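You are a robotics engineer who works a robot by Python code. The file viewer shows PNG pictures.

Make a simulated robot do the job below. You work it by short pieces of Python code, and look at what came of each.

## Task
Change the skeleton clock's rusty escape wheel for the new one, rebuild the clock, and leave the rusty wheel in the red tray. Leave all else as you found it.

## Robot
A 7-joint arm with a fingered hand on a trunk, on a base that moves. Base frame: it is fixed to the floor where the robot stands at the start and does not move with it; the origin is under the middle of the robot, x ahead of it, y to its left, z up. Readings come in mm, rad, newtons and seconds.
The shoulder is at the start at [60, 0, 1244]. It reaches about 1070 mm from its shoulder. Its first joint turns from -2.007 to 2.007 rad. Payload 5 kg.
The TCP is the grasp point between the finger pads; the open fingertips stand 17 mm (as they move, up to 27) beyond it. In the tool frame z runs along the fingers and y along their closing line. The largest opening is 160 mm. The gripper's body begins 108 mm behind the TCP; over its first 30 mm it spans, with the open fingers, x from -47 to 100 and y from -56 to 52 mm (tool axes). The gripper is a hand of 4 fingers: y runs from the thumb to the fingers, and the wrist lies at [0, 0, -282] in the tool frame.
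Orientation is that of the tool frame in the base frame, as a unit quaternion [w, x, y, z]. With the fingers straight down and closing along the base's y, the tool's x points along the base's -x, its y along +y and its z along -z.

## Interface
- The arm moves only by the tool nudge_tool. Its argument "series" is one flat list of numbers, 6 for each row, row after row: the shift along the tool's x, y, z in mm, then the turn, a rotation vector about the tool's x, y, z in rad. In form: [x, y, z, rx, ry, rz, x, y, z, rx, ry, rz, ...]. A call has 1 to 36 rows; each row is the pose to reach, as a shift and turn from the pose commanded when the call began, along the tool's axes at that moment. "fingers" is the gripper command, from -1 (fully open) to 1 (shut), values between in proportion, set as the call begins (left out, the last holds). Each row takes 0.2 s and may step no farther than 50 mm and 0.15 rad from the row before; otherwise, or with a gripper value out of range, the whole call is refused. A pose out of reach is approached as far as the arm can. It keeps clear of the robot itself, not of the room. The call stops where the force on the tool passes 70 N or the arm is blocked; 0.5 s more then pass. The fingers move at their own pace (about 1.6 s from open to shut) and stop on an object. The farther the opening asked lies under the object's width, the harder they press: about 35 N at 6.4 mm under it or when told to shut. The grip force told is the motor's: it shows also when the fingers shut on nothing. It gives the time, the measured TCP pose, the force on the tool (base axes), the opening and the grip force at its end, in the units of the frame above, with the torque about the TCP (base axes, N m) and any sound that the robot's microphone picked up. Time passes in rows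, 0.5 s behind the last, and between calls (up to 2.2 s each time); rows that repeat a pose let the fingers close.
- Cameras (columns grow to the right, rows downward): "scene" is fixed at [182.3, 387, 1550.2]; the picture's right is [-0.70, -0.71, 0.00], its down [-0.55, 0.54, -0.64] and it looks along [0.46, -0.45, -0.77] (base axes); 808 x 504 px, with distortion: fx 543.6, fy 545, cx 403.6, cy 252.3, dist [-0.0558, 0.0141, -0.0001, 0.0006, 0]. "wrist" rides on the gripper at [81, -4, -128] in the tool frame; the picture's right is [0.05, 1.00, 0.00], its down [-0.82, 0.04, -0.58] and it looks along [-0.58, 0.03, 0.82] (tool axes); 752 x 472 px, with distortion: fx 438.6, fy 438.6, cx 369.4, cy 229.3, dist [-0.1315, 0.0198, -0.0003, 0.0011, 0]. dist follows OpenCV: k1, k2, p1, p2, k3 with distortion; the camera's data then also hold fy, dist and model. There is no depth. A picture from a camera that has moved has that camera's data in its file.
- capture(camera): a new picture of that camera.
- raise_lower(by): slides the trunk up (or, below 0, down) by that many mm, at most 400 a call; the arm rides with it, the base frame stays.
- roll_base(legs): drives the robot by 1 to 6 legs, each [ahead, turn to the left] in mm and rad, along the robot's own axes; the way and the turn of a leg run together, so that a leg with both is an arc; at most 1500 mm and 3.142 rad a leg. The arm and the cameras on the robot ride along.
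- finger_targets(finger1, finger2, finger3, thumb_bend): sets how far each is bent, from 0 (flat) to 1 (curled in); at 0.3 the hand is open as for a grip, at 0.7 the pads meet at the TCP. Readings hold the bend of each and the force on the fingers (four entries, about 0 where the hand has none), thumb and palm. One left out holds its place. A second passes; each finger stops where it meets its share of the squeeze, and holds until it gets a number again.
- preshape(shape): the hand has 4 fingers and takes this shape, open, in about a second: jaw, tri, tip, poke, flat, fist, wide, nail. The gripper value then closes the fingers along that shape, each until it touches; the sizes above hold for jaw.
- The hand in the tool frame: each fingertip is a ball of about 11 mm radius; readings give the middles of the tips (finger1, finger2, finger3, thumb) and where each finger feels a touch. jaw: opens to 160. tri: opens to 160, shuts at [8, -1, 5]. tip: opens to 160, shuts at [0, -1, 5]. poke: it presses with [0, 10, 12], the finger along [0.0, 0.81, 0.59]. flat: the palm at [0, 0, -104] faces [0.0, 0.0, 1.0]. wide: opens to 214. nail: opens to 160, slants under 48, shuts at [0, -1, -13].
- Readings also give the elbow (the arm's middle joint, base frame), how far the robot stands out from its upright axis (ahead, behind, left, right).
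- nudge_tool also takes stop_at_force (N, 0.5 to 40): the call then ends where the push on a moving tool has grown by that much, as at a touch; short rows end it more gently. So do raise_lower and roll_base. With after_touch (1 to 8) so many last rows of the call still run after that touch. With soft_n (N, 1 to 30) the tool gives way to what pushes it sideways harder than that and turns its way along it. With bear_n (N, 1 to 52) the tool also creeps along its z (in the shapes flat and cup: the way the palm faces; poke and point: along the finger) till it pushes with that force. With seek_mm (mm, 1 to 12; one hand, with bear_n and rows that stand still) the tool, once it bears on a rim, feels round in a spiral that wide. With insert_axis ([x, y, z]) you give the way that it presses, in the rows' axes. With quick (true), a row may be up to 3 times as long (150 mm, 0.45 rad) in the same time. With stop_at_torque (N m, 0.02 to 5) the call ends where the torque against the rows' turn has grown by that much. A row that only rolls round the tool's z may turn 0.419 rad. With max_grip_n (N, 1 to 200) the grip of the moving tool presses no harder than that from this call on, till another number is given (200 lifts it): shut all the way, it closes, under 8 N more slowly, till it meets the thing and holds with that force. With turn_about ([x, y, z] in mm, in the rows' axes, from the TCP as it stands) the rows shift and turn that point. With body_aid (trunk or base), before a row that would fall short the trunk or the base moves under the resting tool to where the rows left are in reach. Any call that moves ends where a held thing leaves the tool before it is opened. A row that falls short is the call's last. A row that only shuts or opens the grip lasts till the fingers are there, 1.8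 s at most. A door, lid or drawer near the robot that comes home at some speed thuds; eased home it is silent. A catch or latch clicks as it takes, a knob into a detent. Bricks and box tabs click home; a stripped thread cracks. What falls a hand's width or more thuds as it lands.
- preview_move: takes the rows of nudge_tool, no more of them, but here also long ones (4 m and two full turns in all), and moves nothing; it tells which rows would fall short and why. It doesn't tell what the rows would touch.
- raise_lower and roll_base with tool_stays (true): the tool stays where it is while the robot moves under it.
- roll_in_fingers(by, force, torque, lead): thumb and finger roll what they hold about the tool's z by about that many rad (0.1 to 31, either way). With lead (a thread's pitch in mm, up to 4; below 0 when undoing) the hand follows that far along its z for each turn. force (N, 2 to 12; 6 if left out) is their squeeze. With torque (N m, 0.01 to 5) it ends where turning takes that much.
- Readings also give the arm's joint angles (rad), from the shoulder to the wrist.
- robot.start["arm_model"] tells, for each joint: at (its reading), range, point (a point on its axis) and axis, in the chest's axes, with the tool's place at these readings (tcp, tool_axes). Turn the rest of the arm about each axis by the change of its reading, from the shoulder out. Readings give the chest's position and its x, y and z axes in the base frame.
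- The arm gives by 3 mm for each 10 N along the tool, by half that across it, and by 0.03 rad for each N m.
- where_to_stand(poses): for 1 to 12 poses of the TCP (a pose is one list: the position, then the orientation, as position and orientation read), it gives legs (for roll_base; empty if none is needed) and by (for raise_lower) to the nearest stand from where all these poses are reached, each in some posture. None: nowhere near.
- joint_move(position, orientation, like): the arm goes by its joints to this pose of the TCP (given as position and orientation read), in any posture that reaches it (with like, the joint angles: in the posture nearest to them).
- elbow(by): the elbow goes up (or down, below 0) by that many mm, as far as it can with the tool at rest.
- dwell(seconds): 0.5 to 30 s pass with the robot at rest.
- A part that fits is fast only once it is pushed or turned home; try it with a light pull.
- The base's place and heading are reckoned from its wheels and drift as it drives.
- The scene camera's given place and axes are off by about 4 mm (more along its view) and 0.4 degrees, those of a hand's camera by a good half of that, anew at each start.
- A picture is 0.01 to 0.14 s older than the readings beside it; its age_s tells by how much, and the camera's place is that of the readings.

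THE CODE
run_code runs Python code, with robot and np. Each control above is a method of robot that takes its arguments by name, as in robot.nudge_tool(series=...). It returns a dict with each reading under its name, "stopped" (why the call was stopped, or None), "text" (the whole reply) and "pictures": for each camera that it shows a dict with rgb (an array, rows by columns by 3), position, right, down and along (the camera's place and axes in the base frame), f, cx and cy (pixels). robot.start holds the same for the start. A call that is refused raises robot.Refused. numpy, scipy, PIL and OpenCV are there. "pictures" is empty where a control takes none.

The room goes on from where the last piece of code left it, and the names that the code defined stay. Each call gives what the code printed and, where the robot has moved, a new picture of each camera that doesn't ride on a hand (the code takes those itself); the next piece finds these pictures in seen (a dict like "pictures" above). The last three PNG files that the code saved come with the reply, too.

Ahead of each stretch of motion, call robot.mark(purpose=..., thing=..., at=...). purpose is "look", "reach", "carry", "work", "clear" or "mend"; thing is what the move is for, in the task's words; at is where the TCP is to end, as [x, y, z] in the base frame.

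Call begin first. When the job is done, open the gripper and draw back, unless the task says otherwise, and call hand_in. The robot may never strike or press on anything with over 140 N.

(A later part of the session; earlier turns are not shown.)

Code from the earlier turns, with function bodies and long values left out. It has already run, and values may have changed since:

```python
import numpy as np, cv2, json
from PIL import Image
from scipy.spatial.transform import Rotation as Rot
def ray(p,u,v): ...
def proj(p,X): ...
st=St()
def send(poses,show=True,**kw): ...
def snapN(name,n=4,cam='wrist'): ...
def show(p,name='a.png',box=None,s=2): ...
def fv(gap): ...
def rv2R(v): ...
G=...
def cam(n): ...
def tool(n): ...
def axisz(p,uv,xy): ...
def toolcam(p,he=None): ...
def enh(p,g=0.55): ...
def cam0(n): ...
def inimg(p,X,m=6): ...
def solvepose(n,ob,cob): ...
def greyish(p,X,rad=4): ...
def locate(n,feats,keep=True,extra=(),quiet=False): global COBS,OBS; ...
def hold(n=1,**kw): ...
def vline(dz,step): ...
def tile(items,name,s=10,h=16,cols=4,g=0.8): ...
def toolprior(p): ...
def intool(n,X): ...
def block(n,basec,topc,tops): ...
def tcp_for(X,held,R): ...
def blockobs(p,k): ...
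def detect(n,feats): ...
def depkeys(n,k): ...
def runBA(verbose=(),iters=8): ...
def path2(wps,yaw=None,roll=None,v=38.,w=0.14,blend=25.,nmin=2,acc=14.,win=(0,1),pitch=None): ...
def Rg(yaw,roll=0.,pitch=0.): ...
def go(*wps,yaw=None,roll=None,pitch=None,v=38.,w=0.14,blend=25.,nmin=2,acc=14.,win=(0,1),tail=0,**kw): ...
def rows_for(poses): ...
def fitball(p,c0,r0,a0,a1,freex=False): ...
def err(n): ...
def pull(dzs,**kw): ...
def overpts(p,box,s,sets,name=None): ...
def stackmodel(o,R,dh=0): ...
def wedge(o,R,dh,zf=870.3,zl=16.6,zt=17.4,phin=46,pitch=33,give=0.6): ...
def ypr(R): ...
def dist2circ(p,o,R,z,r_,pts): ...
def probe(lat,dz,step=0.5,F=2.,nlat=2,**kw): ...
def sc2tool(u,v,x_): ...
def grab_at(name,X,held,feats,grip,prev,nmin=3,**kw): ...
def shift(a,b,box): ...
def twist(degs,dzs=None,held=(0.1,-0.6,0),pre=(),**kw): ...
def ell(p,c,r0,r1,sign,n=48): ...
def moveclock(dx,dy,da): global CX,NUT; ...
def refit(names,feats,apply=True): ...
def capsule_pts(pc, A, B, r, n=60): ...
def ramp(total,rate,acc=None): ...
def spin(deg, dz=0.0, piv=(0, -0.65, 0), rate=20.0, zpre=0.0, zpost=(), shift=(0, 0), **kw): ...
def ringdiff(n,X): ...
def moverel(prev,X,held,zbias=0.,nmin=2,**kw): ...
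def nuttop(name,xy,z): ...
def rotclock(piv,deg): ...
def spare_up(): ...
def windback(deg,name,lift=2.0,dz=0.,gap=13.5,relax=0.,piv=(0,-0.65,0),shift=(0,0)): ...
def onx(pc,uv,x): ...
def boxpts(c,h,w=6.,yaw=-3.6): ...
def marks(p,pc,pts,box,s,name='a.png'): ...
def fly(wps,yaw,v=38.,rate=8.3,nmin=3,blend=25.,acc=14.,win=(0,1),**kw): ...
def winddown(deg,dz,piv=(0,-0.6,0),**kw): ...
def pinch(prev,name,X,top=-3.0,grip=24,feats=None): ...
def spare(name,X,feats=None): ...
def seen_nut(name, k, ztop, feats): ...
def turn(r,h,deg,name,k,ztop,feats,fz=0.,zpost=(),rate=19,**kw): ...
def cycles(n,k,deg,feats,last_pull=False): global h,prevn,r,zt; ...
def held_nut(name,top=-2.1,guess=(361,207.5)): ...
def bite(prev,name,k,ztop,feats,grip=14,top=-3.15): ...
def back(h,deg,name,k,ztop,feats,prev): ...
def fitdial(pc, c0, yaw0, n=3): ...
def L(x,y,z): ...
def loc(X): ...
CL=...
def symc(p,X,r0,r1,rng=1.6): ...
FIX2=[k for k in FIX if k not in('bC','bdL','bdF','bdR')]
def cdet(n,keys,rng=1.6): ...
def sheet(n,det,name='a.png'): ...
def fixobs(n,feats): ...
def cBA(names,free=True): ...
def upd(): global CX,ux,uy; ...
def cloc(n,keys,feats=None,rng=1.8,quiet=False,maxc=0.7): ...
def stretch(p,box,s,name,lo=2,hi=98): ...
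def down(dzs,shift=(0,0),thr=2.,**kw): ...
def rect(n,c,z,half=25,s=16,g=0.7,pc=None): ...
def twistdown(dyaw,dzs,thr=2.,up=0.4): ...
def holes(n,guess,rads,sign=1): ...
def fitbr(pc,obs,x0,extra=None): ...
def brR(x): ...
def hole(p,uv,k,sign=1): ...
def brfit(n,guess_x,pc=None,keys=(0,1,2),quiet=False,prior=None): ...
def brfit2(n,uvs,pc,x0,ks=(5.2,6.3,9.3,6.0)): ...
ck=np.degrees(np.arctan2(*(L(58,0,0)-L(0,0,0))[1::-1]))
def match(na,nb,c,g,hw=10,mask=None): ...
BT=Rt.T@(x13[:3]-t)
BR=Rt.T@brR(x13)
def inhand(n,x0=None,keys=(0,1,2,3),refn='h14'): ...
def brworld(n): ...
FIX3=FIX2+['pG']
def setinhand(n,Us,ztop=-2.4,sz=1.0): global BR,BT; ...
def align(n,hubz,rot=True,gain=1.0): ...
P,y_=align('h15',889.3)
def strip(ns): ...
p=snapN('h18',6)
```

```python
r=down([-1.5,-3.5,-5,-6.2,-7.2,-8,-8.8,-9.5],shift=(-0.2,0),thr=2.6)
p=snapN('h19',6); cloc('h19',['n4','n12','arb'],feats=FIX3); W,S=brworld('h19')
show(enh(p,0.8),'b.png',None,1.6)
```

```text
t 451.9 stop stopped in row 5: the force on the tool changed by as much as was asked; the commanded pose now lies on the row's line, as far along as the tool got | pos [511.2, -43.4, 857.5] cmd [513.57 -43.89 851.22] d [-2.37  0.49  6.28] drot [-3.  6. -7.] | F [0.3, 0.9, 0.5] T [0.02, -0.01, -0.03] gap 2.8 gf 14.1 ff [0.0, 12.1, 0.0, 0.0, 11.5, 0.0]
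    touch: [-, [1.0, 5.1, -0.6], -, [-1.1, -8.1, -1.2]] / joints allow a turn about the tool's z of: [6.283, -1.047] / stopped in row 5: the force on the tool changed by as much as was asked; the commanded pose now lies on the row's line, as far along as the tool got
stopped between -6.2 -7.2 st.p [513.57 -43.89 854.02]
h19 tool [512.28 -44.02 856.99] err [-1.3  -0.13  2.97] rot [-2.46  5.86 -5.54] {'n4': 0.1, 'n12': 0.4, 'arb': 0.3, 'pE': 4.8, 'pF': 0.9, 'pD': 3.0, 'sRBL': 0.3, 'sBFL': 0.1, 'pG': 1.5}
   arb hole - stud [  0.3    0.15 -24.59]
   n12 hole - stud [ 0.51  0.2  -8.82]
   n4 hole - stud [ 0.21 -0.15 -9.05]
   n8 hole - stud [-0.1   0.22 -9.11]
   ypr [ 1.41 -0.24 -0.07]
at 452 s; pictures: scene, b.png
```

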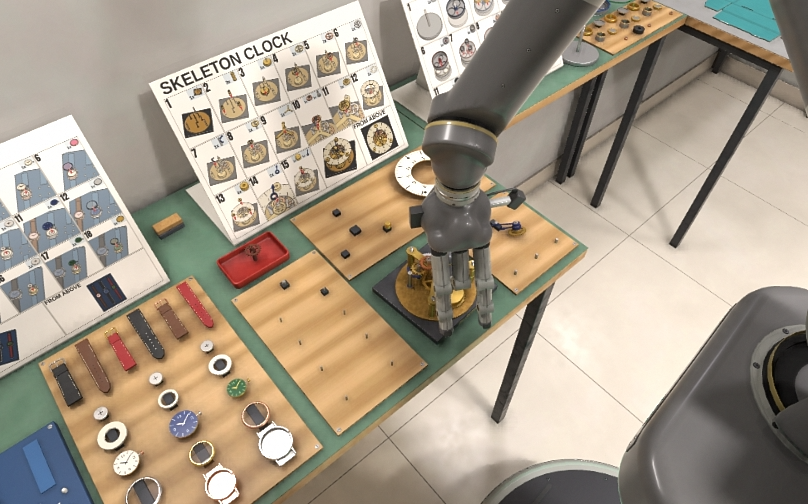

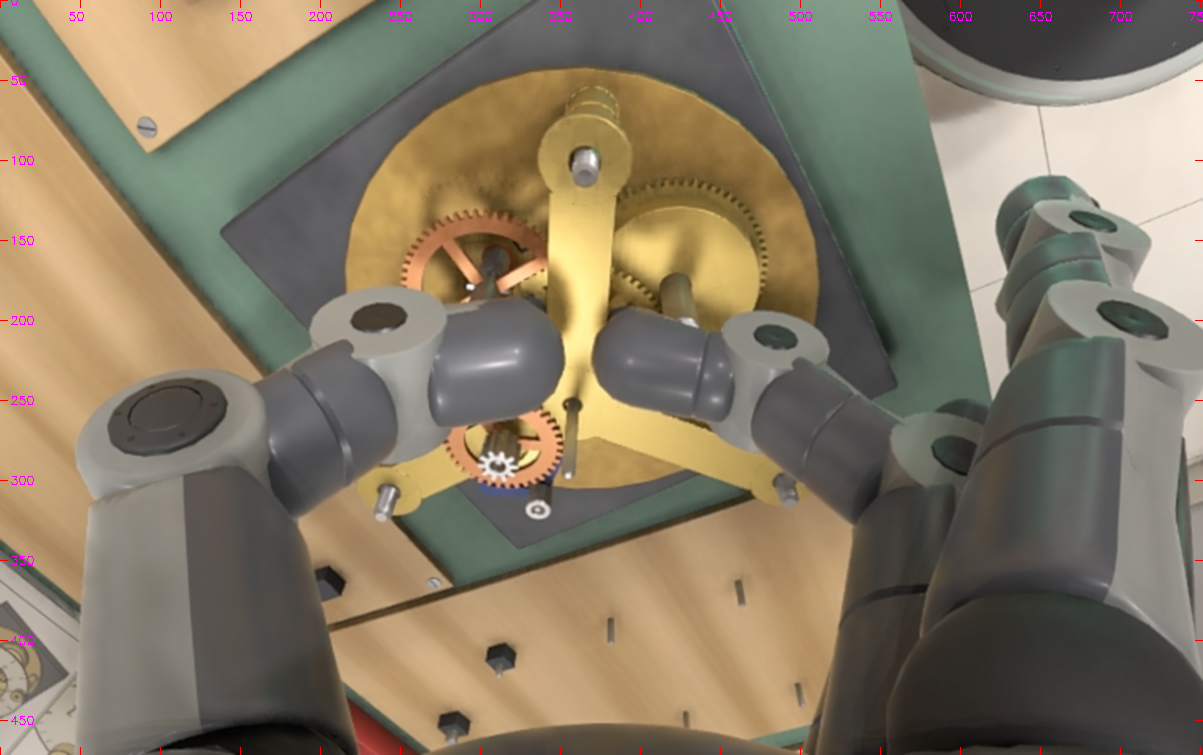

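```python
st.p[2]=856.0
r=down([-0.8,-1.6,-2.4,-3.2,-3.8,-4.3],thr=3.2)
p=snapN('h20',6); cloc('h20',['n4','n12','arb'],feats=['pF','sRBL','sBFL','sLBR','b8']); W,S=brworld('h20')
strip(['h18','h19','h20'])
```

```text
t 453.3 stop stopped in row 4: the force on the tool changed by as much as was asked; the commanded pose now lies on the row's line, as far along as the tool got | pos [511.2, -43.3, 857.1] cmd [513.57 -43.89 851.7 ] d [-2.37  0.59  5.4 ] drot [-3.  6. -7.] | F [1.6, 0.8, -0.4] T [-0.03, 0.04, -0.05] gap 2.7 gf 13.5 ff [0.0, 12.2, 0.0, 0.1, 12.3, 0.0]
    touch: [-, [1.4, 5.6, -0.5], -, [-2.1, -7.9, -0.5]] / joints allow a turn about the tool's z of: [6.283, -1.047] / stopped in row 4: the force on the tool changed by as much as was asked; the commanded pose now lies on the row's line, as far along as the tool got
stopped between -2.4 -3.2 st.p [513.57 -43.89 853.2 ]
h20 tool [512.34 -43.86 856.5 ] err [-1.23  0.03  3.3 ] rot [-3.02  5.75 -6.15] {'n4': 0.2, 'n12': 0.4, 'arb': 0.3, 'pF': 1.5, 'sRBL': 0.4, 'sBFL': 0.4}
   arb hole - stud [  0.37   0.31 -25.08]
   n12 hole - stud [ 0.58  0.31 -9.31]
   n4 hole - stud [ 0.26  0.02 -9.52]
   n8 hole - stud [ 0.    0.4  -9.63]
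   ypr [ 1.37 -0.24 -0.1 ]
at 453 s; pictures: scene, a.png
```

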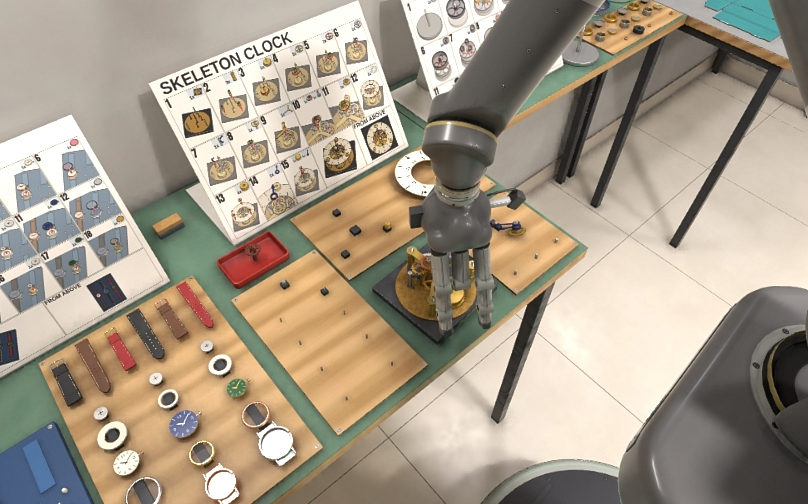

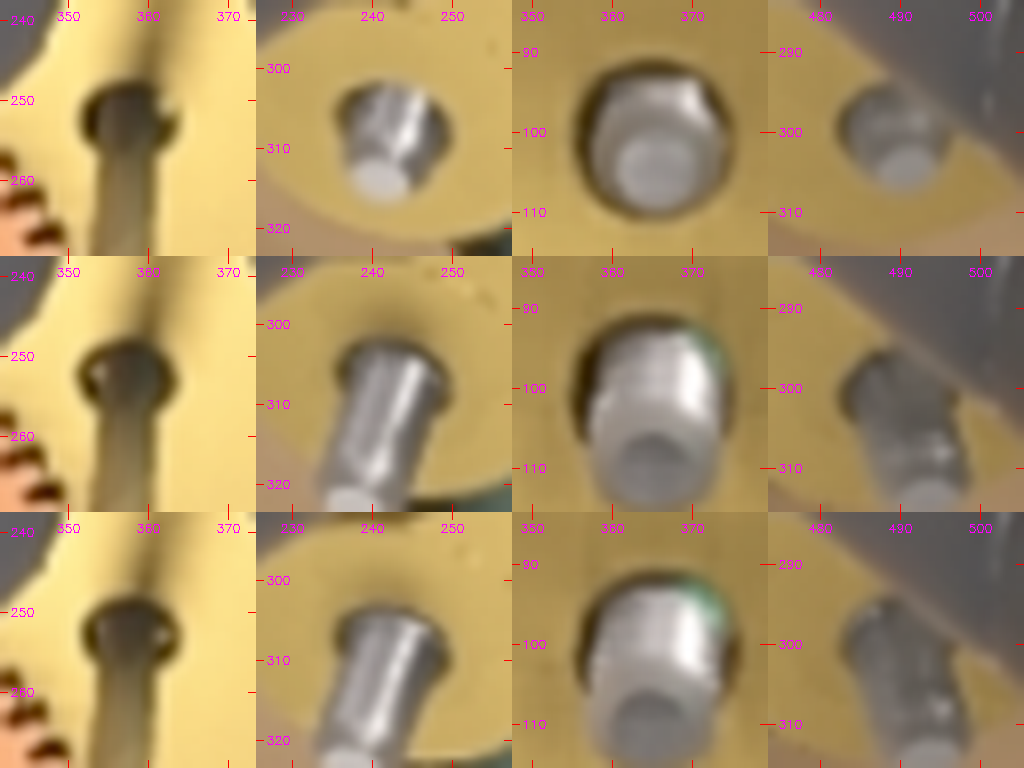

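```python
st.p[2]=855.6
robot.mark(purpose='clear',thing='the bridge',at=[512.,-44.,900.])
r=pull([0,0.3,2,8,20,34,46],fingers=fv(12))
p=snapN('h21',6); cloc('h21',['n4','third','barrel'],feats=['pF','sRBL','sBFL','sLBR','b8','sLFR','pG'])
show(enh(p,0.8),'b.png',None,1.6)
```

```text
t 455.8 stop None | pos [512.3, -42.4, 902.0] cmd [513.57 -43.89 901.6 ] d [-1.27  1.49  0.4 ] drot [-2.  5. -7.] | F [0.1, -0.2, 0.6] T [0.04, 0.0, -0.04] gap 12.8 gf 0.1 ff [0.0, 0.0, 0.0, 0.1, 0.0, 0.0]
    joints allow a turn about the tool's z of: [6.283, -1.047]
h21 tool [511.99 -43.82 902.18] err [-1.58  0.07  0.58] rot [-2.9   4.29 -4.99] {'n4': 0.3, 'third': 0.2, 'barrel': 0.5, 'pF': 0.5, 'sRBL': 0.3, 'sBFL': 0.5, 'sLBR': 0.5, 'sLFR': 0.9, 'pG': 6.1, 'b8': 0.5}
at 456 s; pictures: scene, b.png
```

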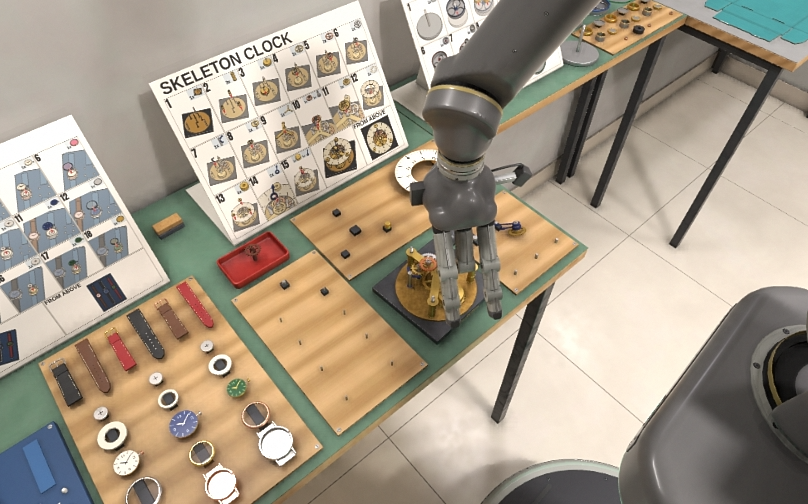

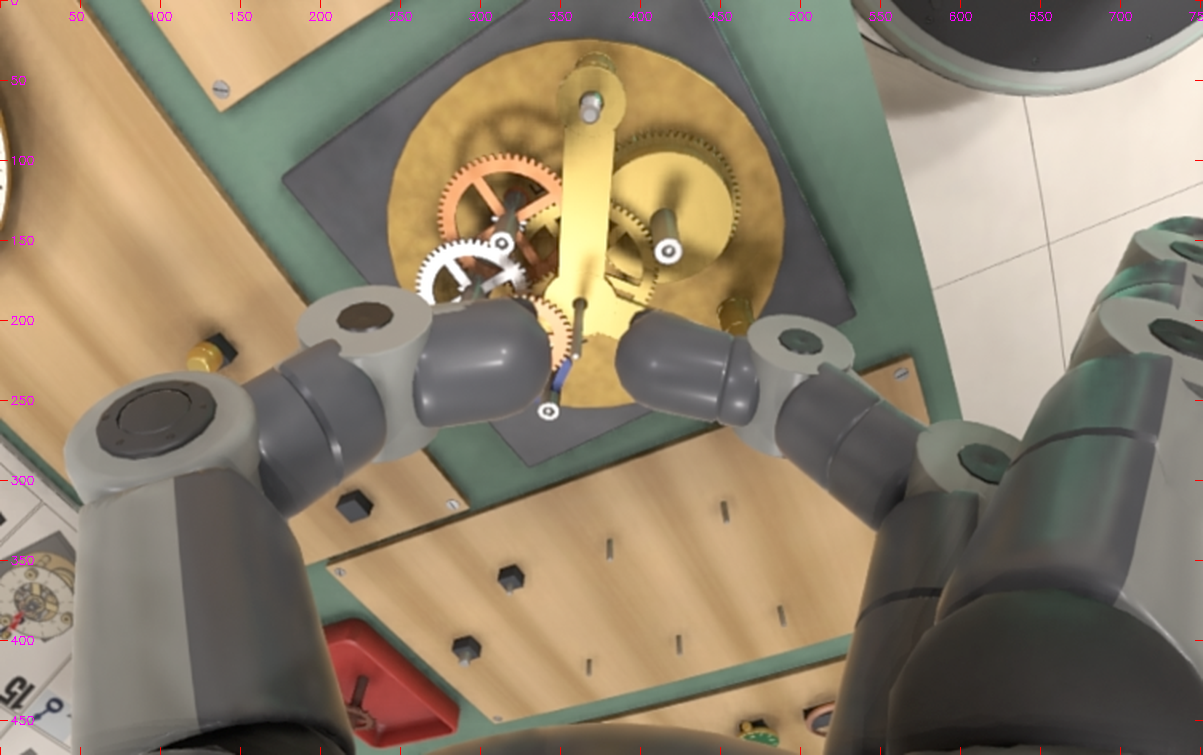

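```python
def circ_overlay(n,items,box,s):
    p=st.pics[n]; I=show(enh(p,0.9),None,box,s); a=np.linspace(0,2*np.pi,60)
    for (X,rr,col) in items:
        uv=proj(cam(n),np.array(X)+rr*np.c_[np.cos(a),np.sin(a),0*a])
        for u,v in ((uv+.5-np.array(box[:2]))*s).astype(int): cv2.circle(I,(int(u),int(v)),1,col,-1)
    return I
def around(n,X,hw=32): 
    u=proj(cam(n),X); return (int(u[0]-hw),int(u[1]-hw),int(u[0]+hw),int(u[1]+hw))
N4=CL['n4'][:2]
I1=circ_overlay('h21',[(L(0,0,856),11,(0,255,0)),(L(0,0,858.4),11,(255,0,0))],around('h21',L(0,0,856)),8)
I2=circ_overlay('g2',[(L(0,0,856),11,(0,255,0)),(L(0,0,858.4),11,(255,0,0))],around('g2',L(0,0,856),36),512/72)
I3=circ_overlay('f11',[(L(*N4,852.2),7,(0,255,0)),(L(*N4,854.5),7,(255,0,0))],around('f11',L(*N4,853)),8)
I4=circ_overlay('h21',[(L(*N4,856),8.7,(0,255,0)),(L(*N4,858.4),8.7,(255,0,0))],around('h21',L(*N4,856)),8)
Image.fromarray(np.vstack([np.hstack([I1,I2[:512,:512]]),np.hstack([I3,I4])])).save('a.png')
```

```text
at 456 s; pictures: a.png
```

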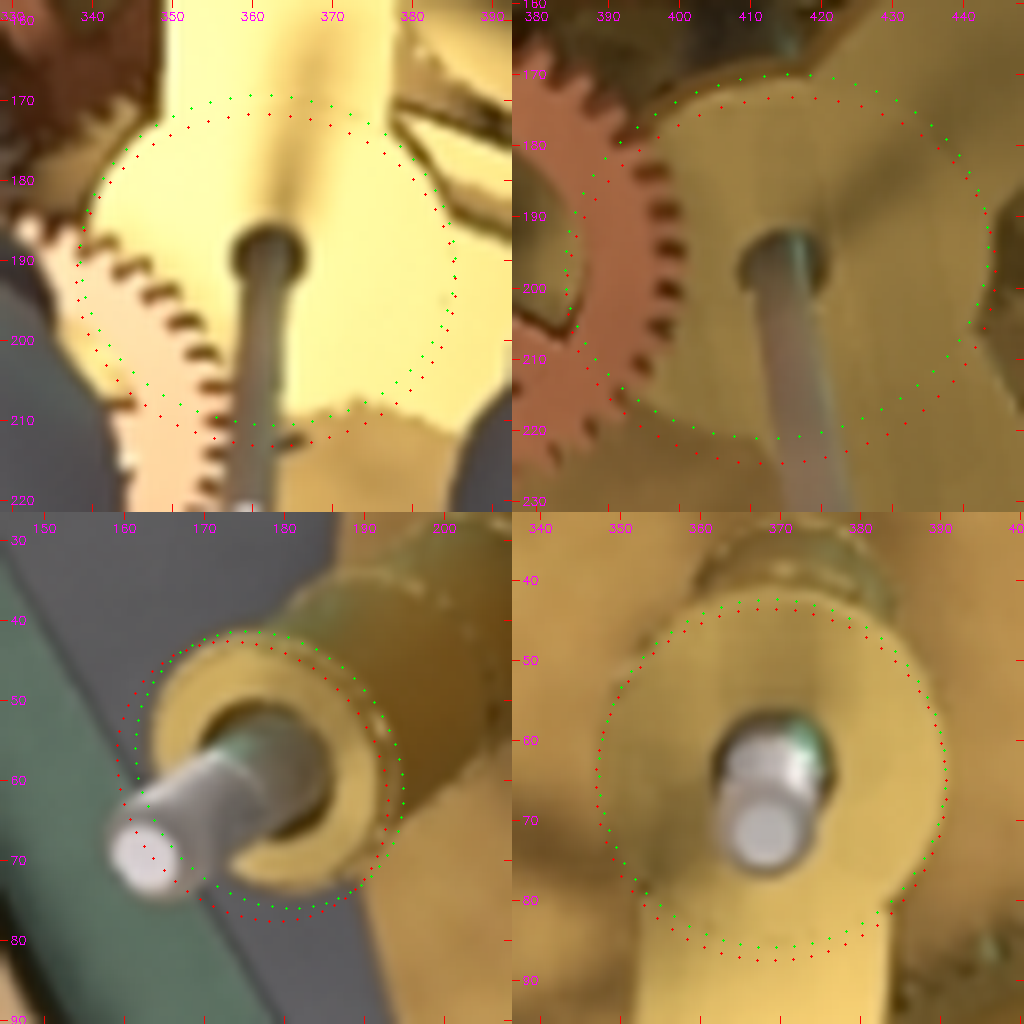

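```python
ims=[enh(st.pics[n],0.8)['rgb'] for n in ('d2','d3','d4','d5','d7','d8')]
Image.fromarray(np.vstack([np.hstack(ims[0:2]),np.hstack(ims[2:4]),np.hstack(ims[4:6])])).save('a.png')
for n in ('d1','d2','d3','d4','d5','d6','d7','d8'):
    rd=st.pics[n]['read']; print(n,rd['t'],st.pics[n]['cmd'][0],rd.get('finger_gap'),rd.get('fingertips'),rd.get('touch'),rd.get('finger forces'))
print(G['dial'])
```

```text
d1 340.9 [524.95 -27.56 922.  ] 159.0 [[29.8, 91.9, 5.7], [-0.2, 90.5, 6.5], [-30.0, 90.9, 5.7], [0.1, -93.3, 3.6]] None [0.0, 0.0, 0.0, 0.0, 0.1, 0.0]
d2 342.4 [524.86 -26.24 858.08] 152.0 [[29.5, 86.2, 6.1], [0.1, 87.2, 7.1], [-30.1, 87.7, 7.3], [0.2, -88.2, 3.9]] None [0.0, 0.0, 0.1, 0.1, 0.0, 0.0]
d3 343.7 [525.66 -26.24 858.68] 129.3 [[29.4, 70.3, 6.6], [0.1, 74.6, 6.7], [-29.9, 74.3, 7.3], [-0.5, -80.5, 3.9]] None [0.0, 0.0, 0.0, 0.0, 0.0, 0.1]
d4 344.9 [525.66 -26.24 858.68] 122.9 [[29.6, 69.0, 6.0], [0.1, 74.6, 6.7], [-30.0, 66.7, 5.9], [-0.2, -77.1, 3.8]] [[26.2, 62.4, 0.9], [0.9, 67.8, 0.7], [-28.5, 60.7, 1.1], [0.8, -67.8, 1.2]] [5.4, 4.5, 5.2, 0.0, 17.2, 0.0]
d5 346.6 [525.66 -26.24 874.68] 120.7 [[30.0, 68.0, 5.8], [0.1, 74.6, 6.7], [-29.8, 66.6, 5.5], [-0.2, -77.1, 3.8]] [[27.6, 61.0, 1.4], [0.1, 68.1, 0.3], [-27.3, 61.0, -0.2], [1.7, -67.7, 1.0]] [7.4, 4.9, 7.0, 0.1, 19.1, 0.0]
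d6 349.6 [ 722.6  -212.54  837.09] 120.7 [[30.0, 68.0, 5.8], [0.1, 74.6, 6.7], [-29.8, 66.6, 5.5], [-0.2, -77.1, 3.8]] [[27.8, 61.8, -0.5], [1.7, 68.3, 0.5], [-28.4, 60.9, -2.1], [0.7, -68.3, 1.6]] [7.3, 4.9, 6.9, 0.0, 18.9, 0.0]
d7 350.7 [ 723.1  -211.54  823.89] 120.7 [[30.0, 68.0, 5.8], [0.1, 74.6, 6.7], [-29.8, 66.6, 5.5], [-0.2, -77.1, 3.8]] [[28.1, 62.1, 0.0], [1.1, 68.1, 0.3], [-27.8, 60.4, -0.4], [1.2, -67.1, 0.8]] [7.1, 5.0, 7.1, 0.0, 19.0, 0.1]
d8 353.2 [ 721.1  -209.54  855.89] 151.7 [[30.3, 86.7, 7.6], [-0.2, 86.6, 5.9], [-29.9, 87.4, 6.2], [0.4, -88.8, 3.5]] None [0.0, 0.0, 0.1, 0.1, 0.0, 0.0]
[524.86 -27.89 857.98   0.02  36.29  67.63  60.53]
at 456 s; pictures: a.png
```

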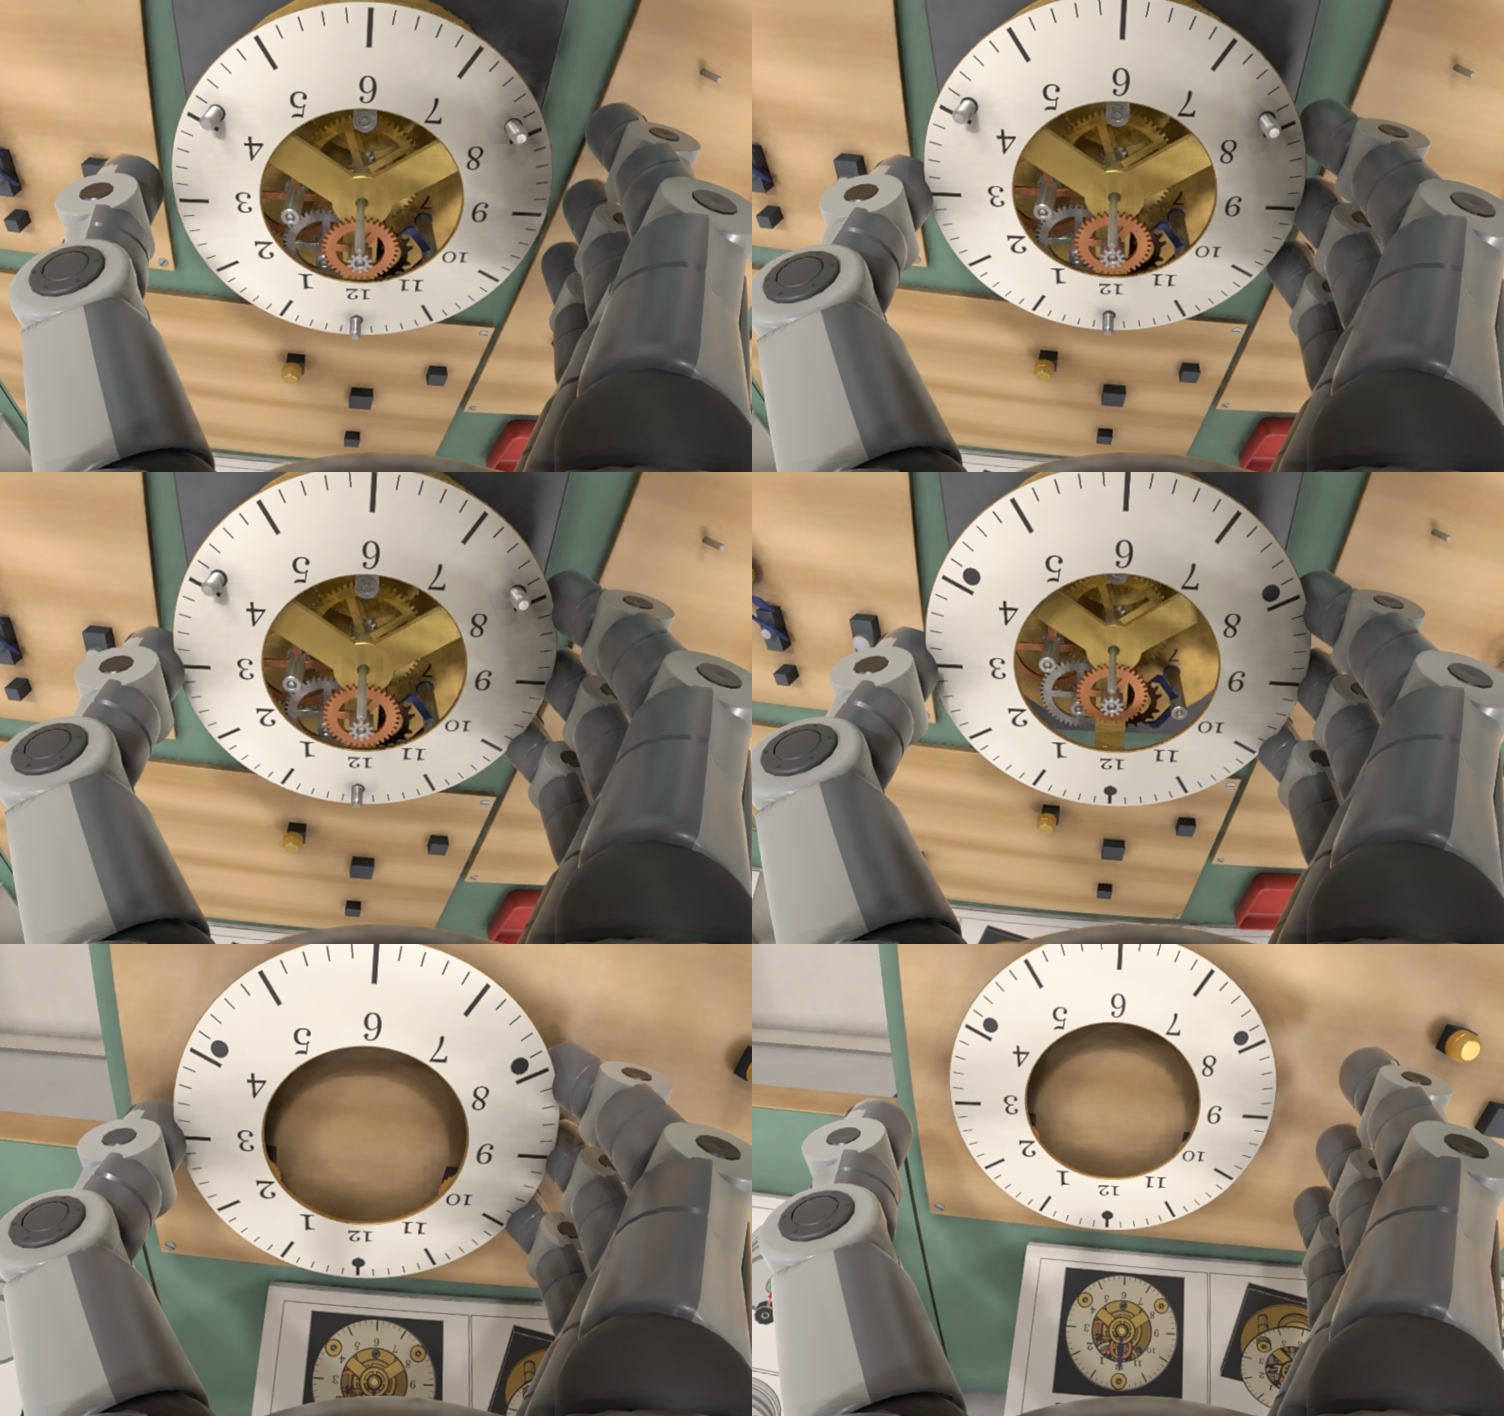

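```python
robot.mark(purpose='reach',thing='the dial',at=[719.5,-212.3,825.])
r=go(np.array([560,-85,920.]),np.array([700,-195,905.]),np.array([721.3,-211.0,866.]),yaw=1.7,roll=0,pitch=0,fingers=-1,win=(0,0.9),max_grip_n=18)
r=robot.preshape(shape='jaw'); st.last=r; print(r['fingertips'],r['finger_gap'])
p=snapN('i1',4); locate('i1',FIX2,keep=False); show(enh(p,0.8),'a.png',None,1.6)
xd=fitdial(cam('i1'),[719.5,-213.3,824.3],0)
```

```text
t 458.1 stop None | pos [717.9, -212.5, 864.0] cmd [ 721.3 -211.   866. ] d [-3.4 -1.5 -2. ] drot [-6. 10. -8.] | F [0.9, -0.1, -1.2] T [-0.01, -0.01, 0.0] gap 159.6 gf 0.1 ff [0.0, 0.0, 0.0, 0.0, 0.0, 0.0]
    joints allow a turn about the tool's z of: [5.934, -1.047]
[[30.1, 89.9, 5.9], [-0.4, 89.6, 6.1], [-30.2, 92.3, 6.0], [-0.5, -93.3, 3.9]] 159.6
i1 tool [ 717.36 -212.21  864.87] -cmd [-3.94 -1.21 -1.13] rot [-6.98  8.44 -4.77] sd [0.6 0.6 0.6] | used {} bad []
i [ 719.94 -213.57  824.3 ] 36.6 (117, 120, 0.084)
o [ 719.95 -213.53  824.3 ] 68.1 (107, 107, 0.067)
dial [ 719.33 -213.58  825.5 ] tilt [ 0.01 -0.07] rms 0.049766073458879845
at 459 s; pictures: scene, a.png
```

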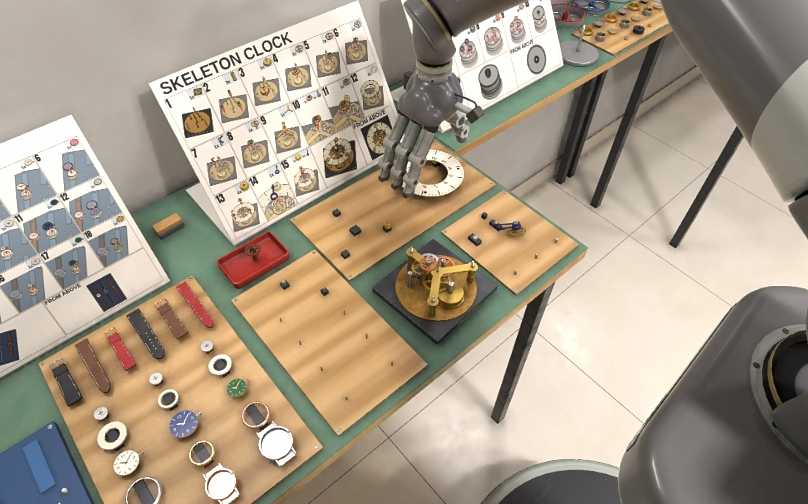

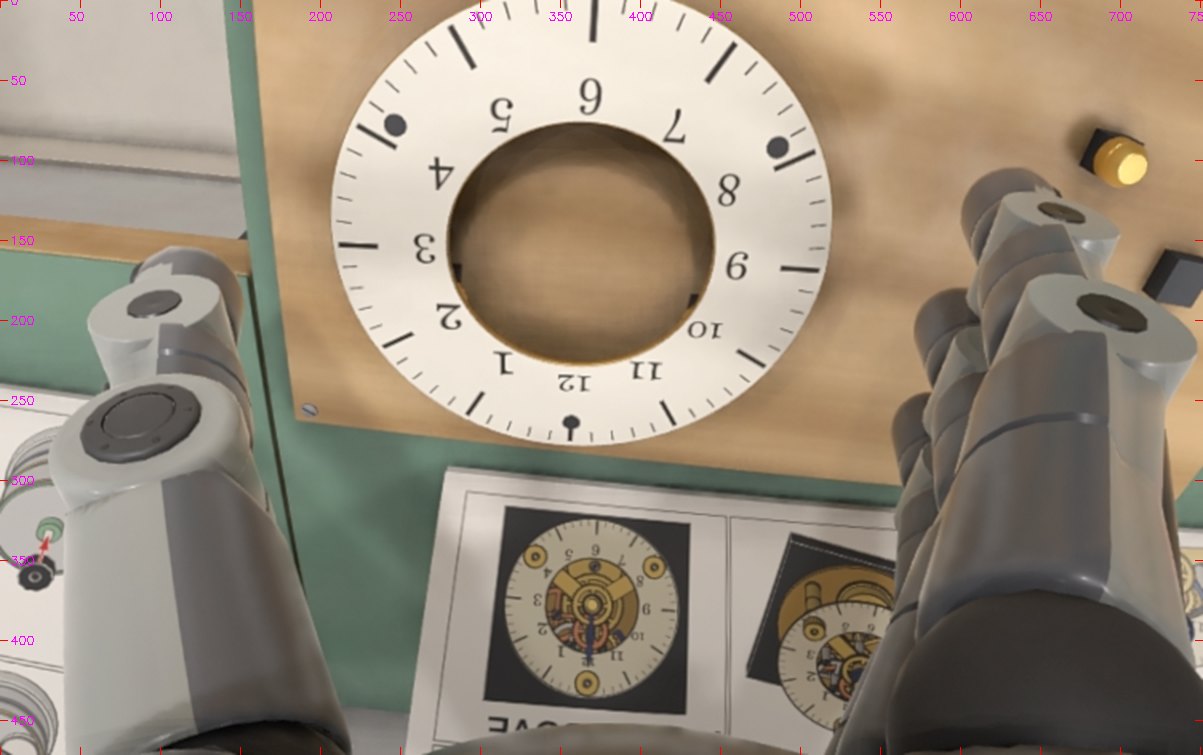

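```python
r=moverel('i1',xd[:3],[0,-0.8,1.2],nmin=6,fingers=fv(148),tail=1)
print(r['fingertips'])
p=snapN('i2',4); pc=toolcam(p)
xt=fitdial(pc,[0,-0.8,1.2],0); show(enh(p,0.8),'a.png',None,1.6)
```

```text
t 460.5 stop None | pos [719.2, -212.6, 826.7] cmd [ 723.25 -211.56  827.83] d [-4.05 -1.04 -1.13] drot [-6. 10. -6.] | F [0.2, 0.0, 0.1] T [0.02, 0.01, 0.0] gap 146.8 gf 0.0 ff [0.0, 0.0, 0.0, 0.0, 0.0, 0.1]
    joints allow a turn about the tool's z of: [5.76, -1.047]
[[30.5, 85.3, 5.5], [-0.2, 85.1, 6.2], [-30.2, 85.1, 6.2], [-0.4, -87.1, 4.5]]
i [ 0.49 -0.14  1.2 ] 36.31 (116, 120, 0.103)
o [0.26 0.01 1.2 ] 67.42 (105, 112, 0.166)
dial [ 0.2  -0.17  1.81] tilt [-0.36 -0.57] rms 0.06613262904598116
at 461 s; pictures: scene, a.png
```

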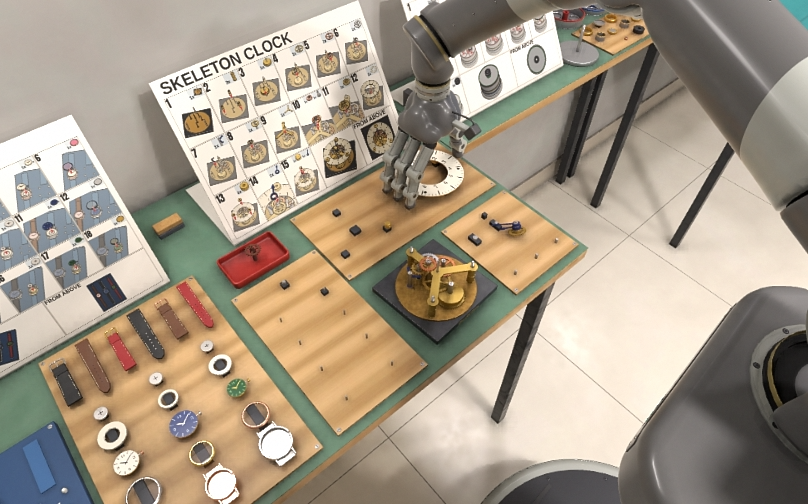

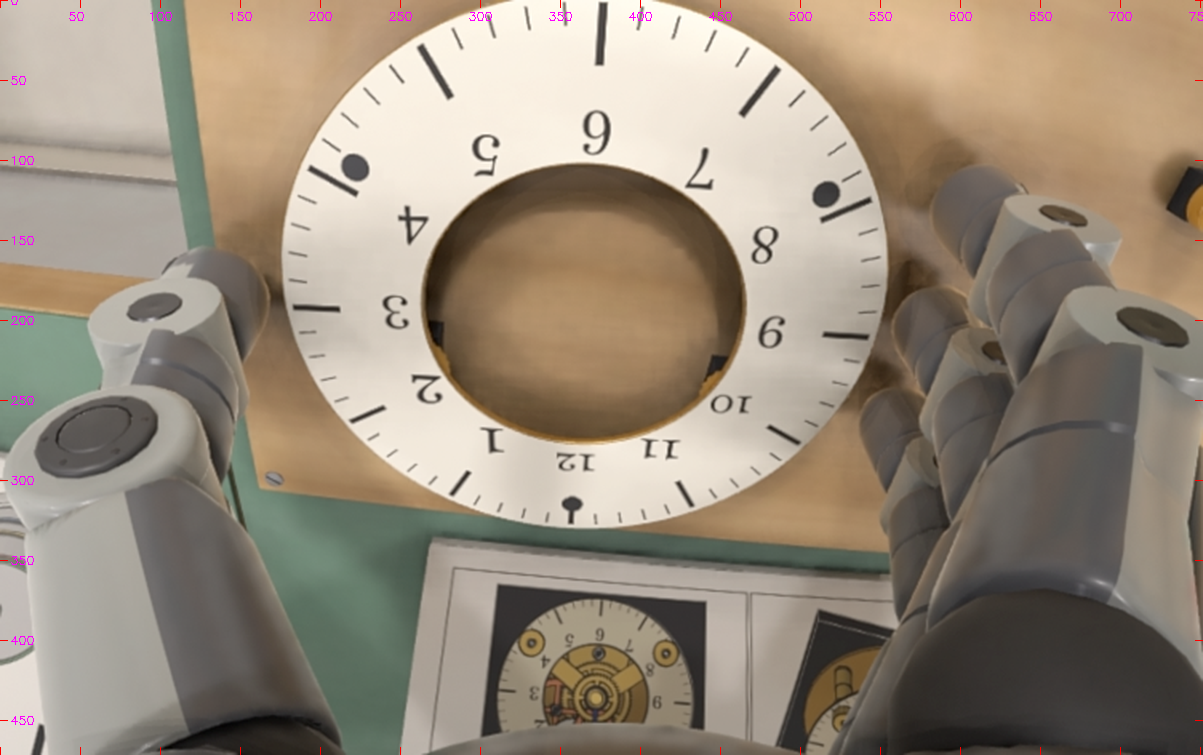

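```python
P=st.p+[0,0.4,-1.1]
r=send([(P,st.R)]*7,fingers=1,max_grip_n=18); print(r['fingertips'])
p=snapN('i3',4); xt=fitdial(toolcam(p),[0,-0.5,0.8],0); show(enh(p,0.8),'a.png',None,1.6)
```

```text
t 462.4 stop None | pos [719.1, -212.5, 826.5] cmd [ 723.25 -211.16  826.73] d [-4.15 -1.34 -0.23] drot [-6.  8. -6.] | F [0.0, -0.4, 0.6] T [-0.02, -0.01, -0.03] gap 122.7 gf 18.0 ff [5.3, 3.5, 5.2, 0.1, 14.3, 0.1]
    mean force: [-0.04, 0.28, 0.05] / touch: [[28.2, 61.3, 1.7], [1.0, 66.8, 1.2], [-26.3, 61.2, 0.5], [0.8, -69.1, 2.6]] / joints allow a turn about the tool's z of: [5.76, -1.047]
[[30.4, 67.4, 6.9], [0.3, 74.8, 7.5], [-30.0, 67.8, 6.7], [-0.5, -78.7, 4.7]]
i [ 0.69 -1.36  0.8 ] 36.48 (109, 120, 0.166)
o [-0.03 -1.02  0.8 ] 67.81 (62, 99, 0.191)
dial [ 0.75 -1.52  0.8 ] tilt [-0.87 -0.88] rms 0.06022055749640742
at 462 s; pictures: scene, a.png
```

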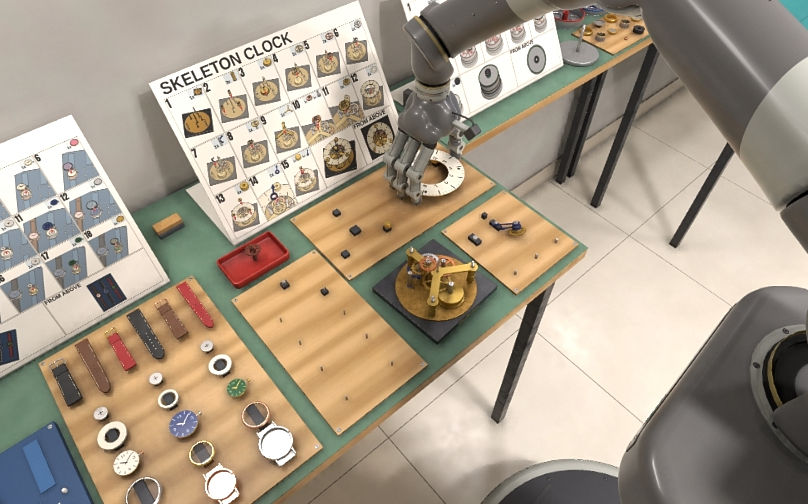

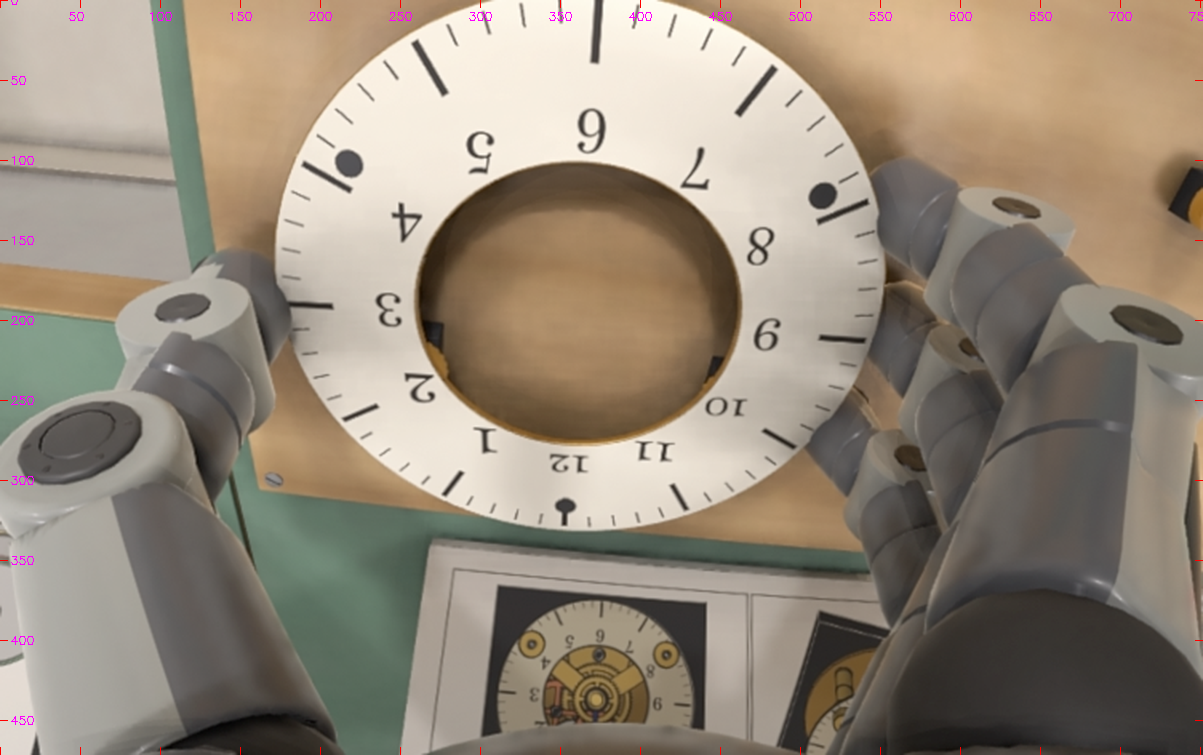

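```python
robot.mark(purpose='carry',thing='the dial',at=[525.,-27.,859.])
r=pull([1.5,5,11,20])
p=snapN('i4',3); show(enh(p,0.8),'b.png',None,1.2)
P=L(0,0,877)+[2.3,2.2,0]
if r['grasp_force']>12 and r['stopped'] is None:
    r=go(st.p+[-8,6,40],np.array([620,-120,910.]),P+[5,-5,30],P,yaw=2.3,v=34,acc=11,tail=1)
p=snapN('i5',5); xt=fitdial(toolcam(p),[0.7,-1.5,0.8],0); show(enh(p,0.8),'a.png',None,1.6)
```

```text
t 463.6 stop None | pos [720.1, -212.1, 846.2] cmd [ 723.25 -211.16  846.73] d [-3.15 -0.94 -0.53] drot [-6.  8. -6.] | F [1.1, -0.8, -0.7] T [-0.02, -0.02, 0.01] gap 117.8 gf 18.4 ff [7.6, 4.9, 6.9, 0.1, 19.7, 0.1]
    touch: [[27.6, 60.3, 1.3], [0.9, 66.1, -1.4], [-27.3, 60.1, -2.1], [0.8, -69.3, 2.0]] / joints allow a turn about the tool's z of: [5.934, -1.047]
t 466.7 stop None | pos [525.8, -24.4, 877.2] cmd [527.16 -25.69 877.  ] d [-1.36  1.29  0.2 ] drot [-2. 10. -8.] | F [0.5, 0.3, -0.5] T [0.03, 0.01, -0.01] gap 117.8 gf 17.9 ff [7.5, 4.8, 7.0, 0.0, 19.5, 0.0]
    touch: [[27.8, 60.5, 0.9], [1.0, 66.0, -0.7], [-28.1, 60.4, -2.4], [1.0, -69.0, 1.9]] / joints allow a turn about the tool's z of: [6.109, -1.92]
i [-0.3  -1.33  0.8 ] 37.3 (60, 120, 0.207)
o [ 1.03 -1.34  0.8 ] 67.46 (41, 51, 0.119)
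dial [ 0.98 -1.61 -0.59] tilt [-1.76 -2.95] rms 0.06813644190377488
at 467 s; pictures: scene, b.png, a.png
```

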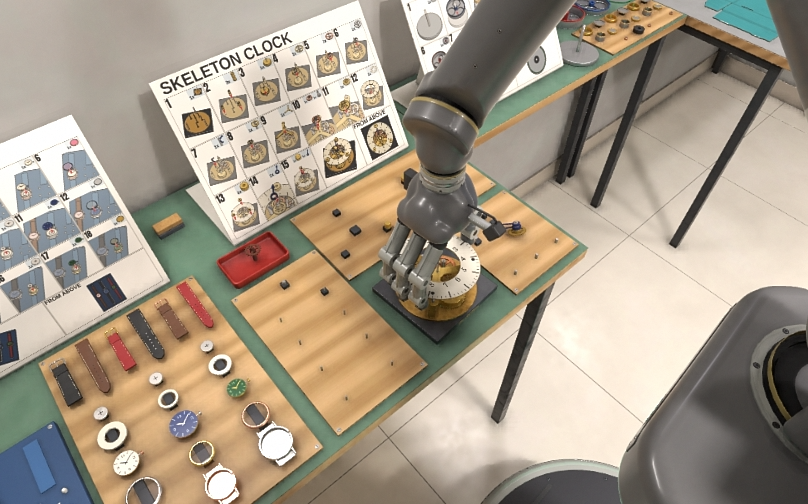

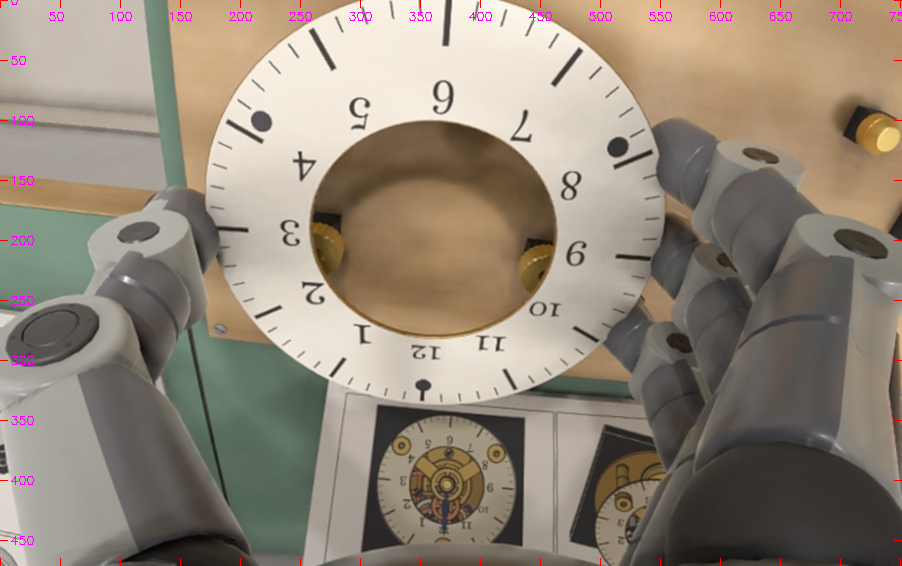

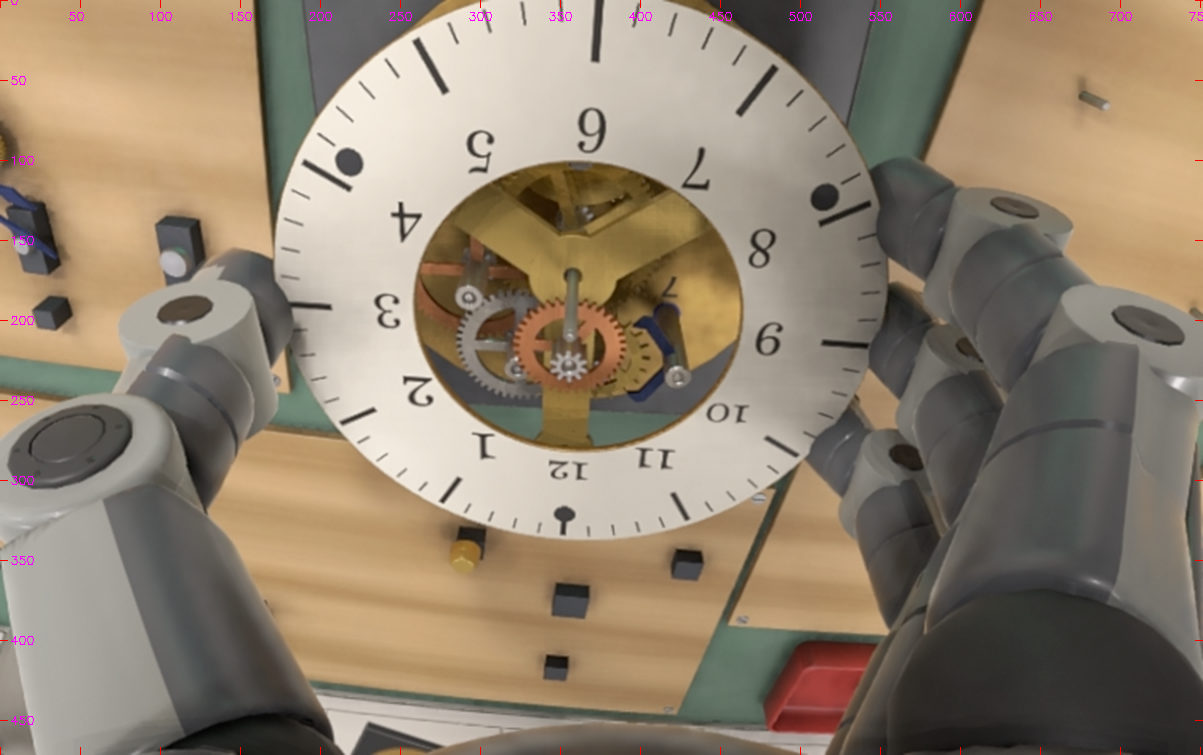

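```python
def spot(p,uv,k):
    return hole(p,uv,k,1)
def onplane(pc,uv,x):
    nrm=rv2R([x[3],x[4],0])[:,2]; o,d=ray(pc,*uv); return o+d*((x[:3]-o)@nrm)/(d@nrm)
p=st.pics['i2']; pc=toolcam(p); x2=fitdial(pc,[0.2,-0.17,1.8],0)
for uv,k in (((357.2,314.7),5.2),((221.5,104),8.3),((516,121.3),8.3)):
    u=spot(p,uv,k); X=onplane(pc,u,x2)-x2[:3]; print(u,np.linalg.norm(X),np.degrees(np.arctan2(X[1],X[0])))
cloc('i5',['arb','third','pallet'],feats=['sBFL','sLBR','sBBL','b8','b12','pD'])
p=st.pics['i5']; pc=toolcam(p); xt=fitdial(pc,[1,-1.6,-0.6],0)
DH=[]
for uv,k in (((352.3,321),5.2),((218,101),8.3),((515,123),8.3)):
    u=spot(p,uv,k); X=onplane(pc,u,xt); DH.append(X); X=X-xt[:3]; print(u,np.linalg.norm(X),np.degrees(np.arctan2(X[1],X[0])))
def dworld(n):
    t,Rt=tool(n); W=[t+Rt@X for X in DH]; S=[L(*CL[k]) for k in ('n12','n4','n8')]
    for w,s_,k in zip(W,S,('n12','n4','n8')): print('  ',k,'hole - stud',np.round(w-s_,2))
    return np.array(W),np.array(S)
W,S=dworld('i5')
```

```text
i [ 0.12 -0.13  1.8 ] 36.47 (116, 120, 0.104)
o [-0.11  0.03  1.8 ] 67.72 (104, 112, 0.164)
dial [ 0.2  -0.17  1.81] tilt [-0.36 -0.57] rms 0.06586227489734853
[nan nan] nan nan
[221.56 104.31] 58.06246440046503 -54.60884653755463
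[516.03 121.15] 58.078860217350666 55.419759124461436
i5 tool [525.93 -24.88 877.37] err [-1.22  0.81  0.37] rot [-3.94 10.37 -7.18] {'arb': 0.2, 'third': 0.5, 'pallet': 0.3, 'sBFL': 2.1, 'sLBR': 0.2, 'pD': 0.5, 'b8': 0.0, 'b12': 0.2}
i [ 0.57 -1.35 -0.6 ] 36.91 (60, 120, 0.204)
o [ 1.42 -1.35 -0.6 ] 67.13 (44, 52, 0.17)
dial [ 0.98 -1.62 -0.59] tilt [-1.82 -2.94] rms 0.06471932644033274
[nan nan] nan nan
[217.85 100.93] 58.04540225726147 -54.233659198084034
[515.13 122.88] 58.12512690195115 56.08774675271094
   n12 hole - stud [nan nan nan]
   n4 hole - stud [0.02 1.5  7.43]
   n8 hole - stud [ 0.39  1.73 10.23]
at 467 s; pictures: none, as the robot has not moved
```

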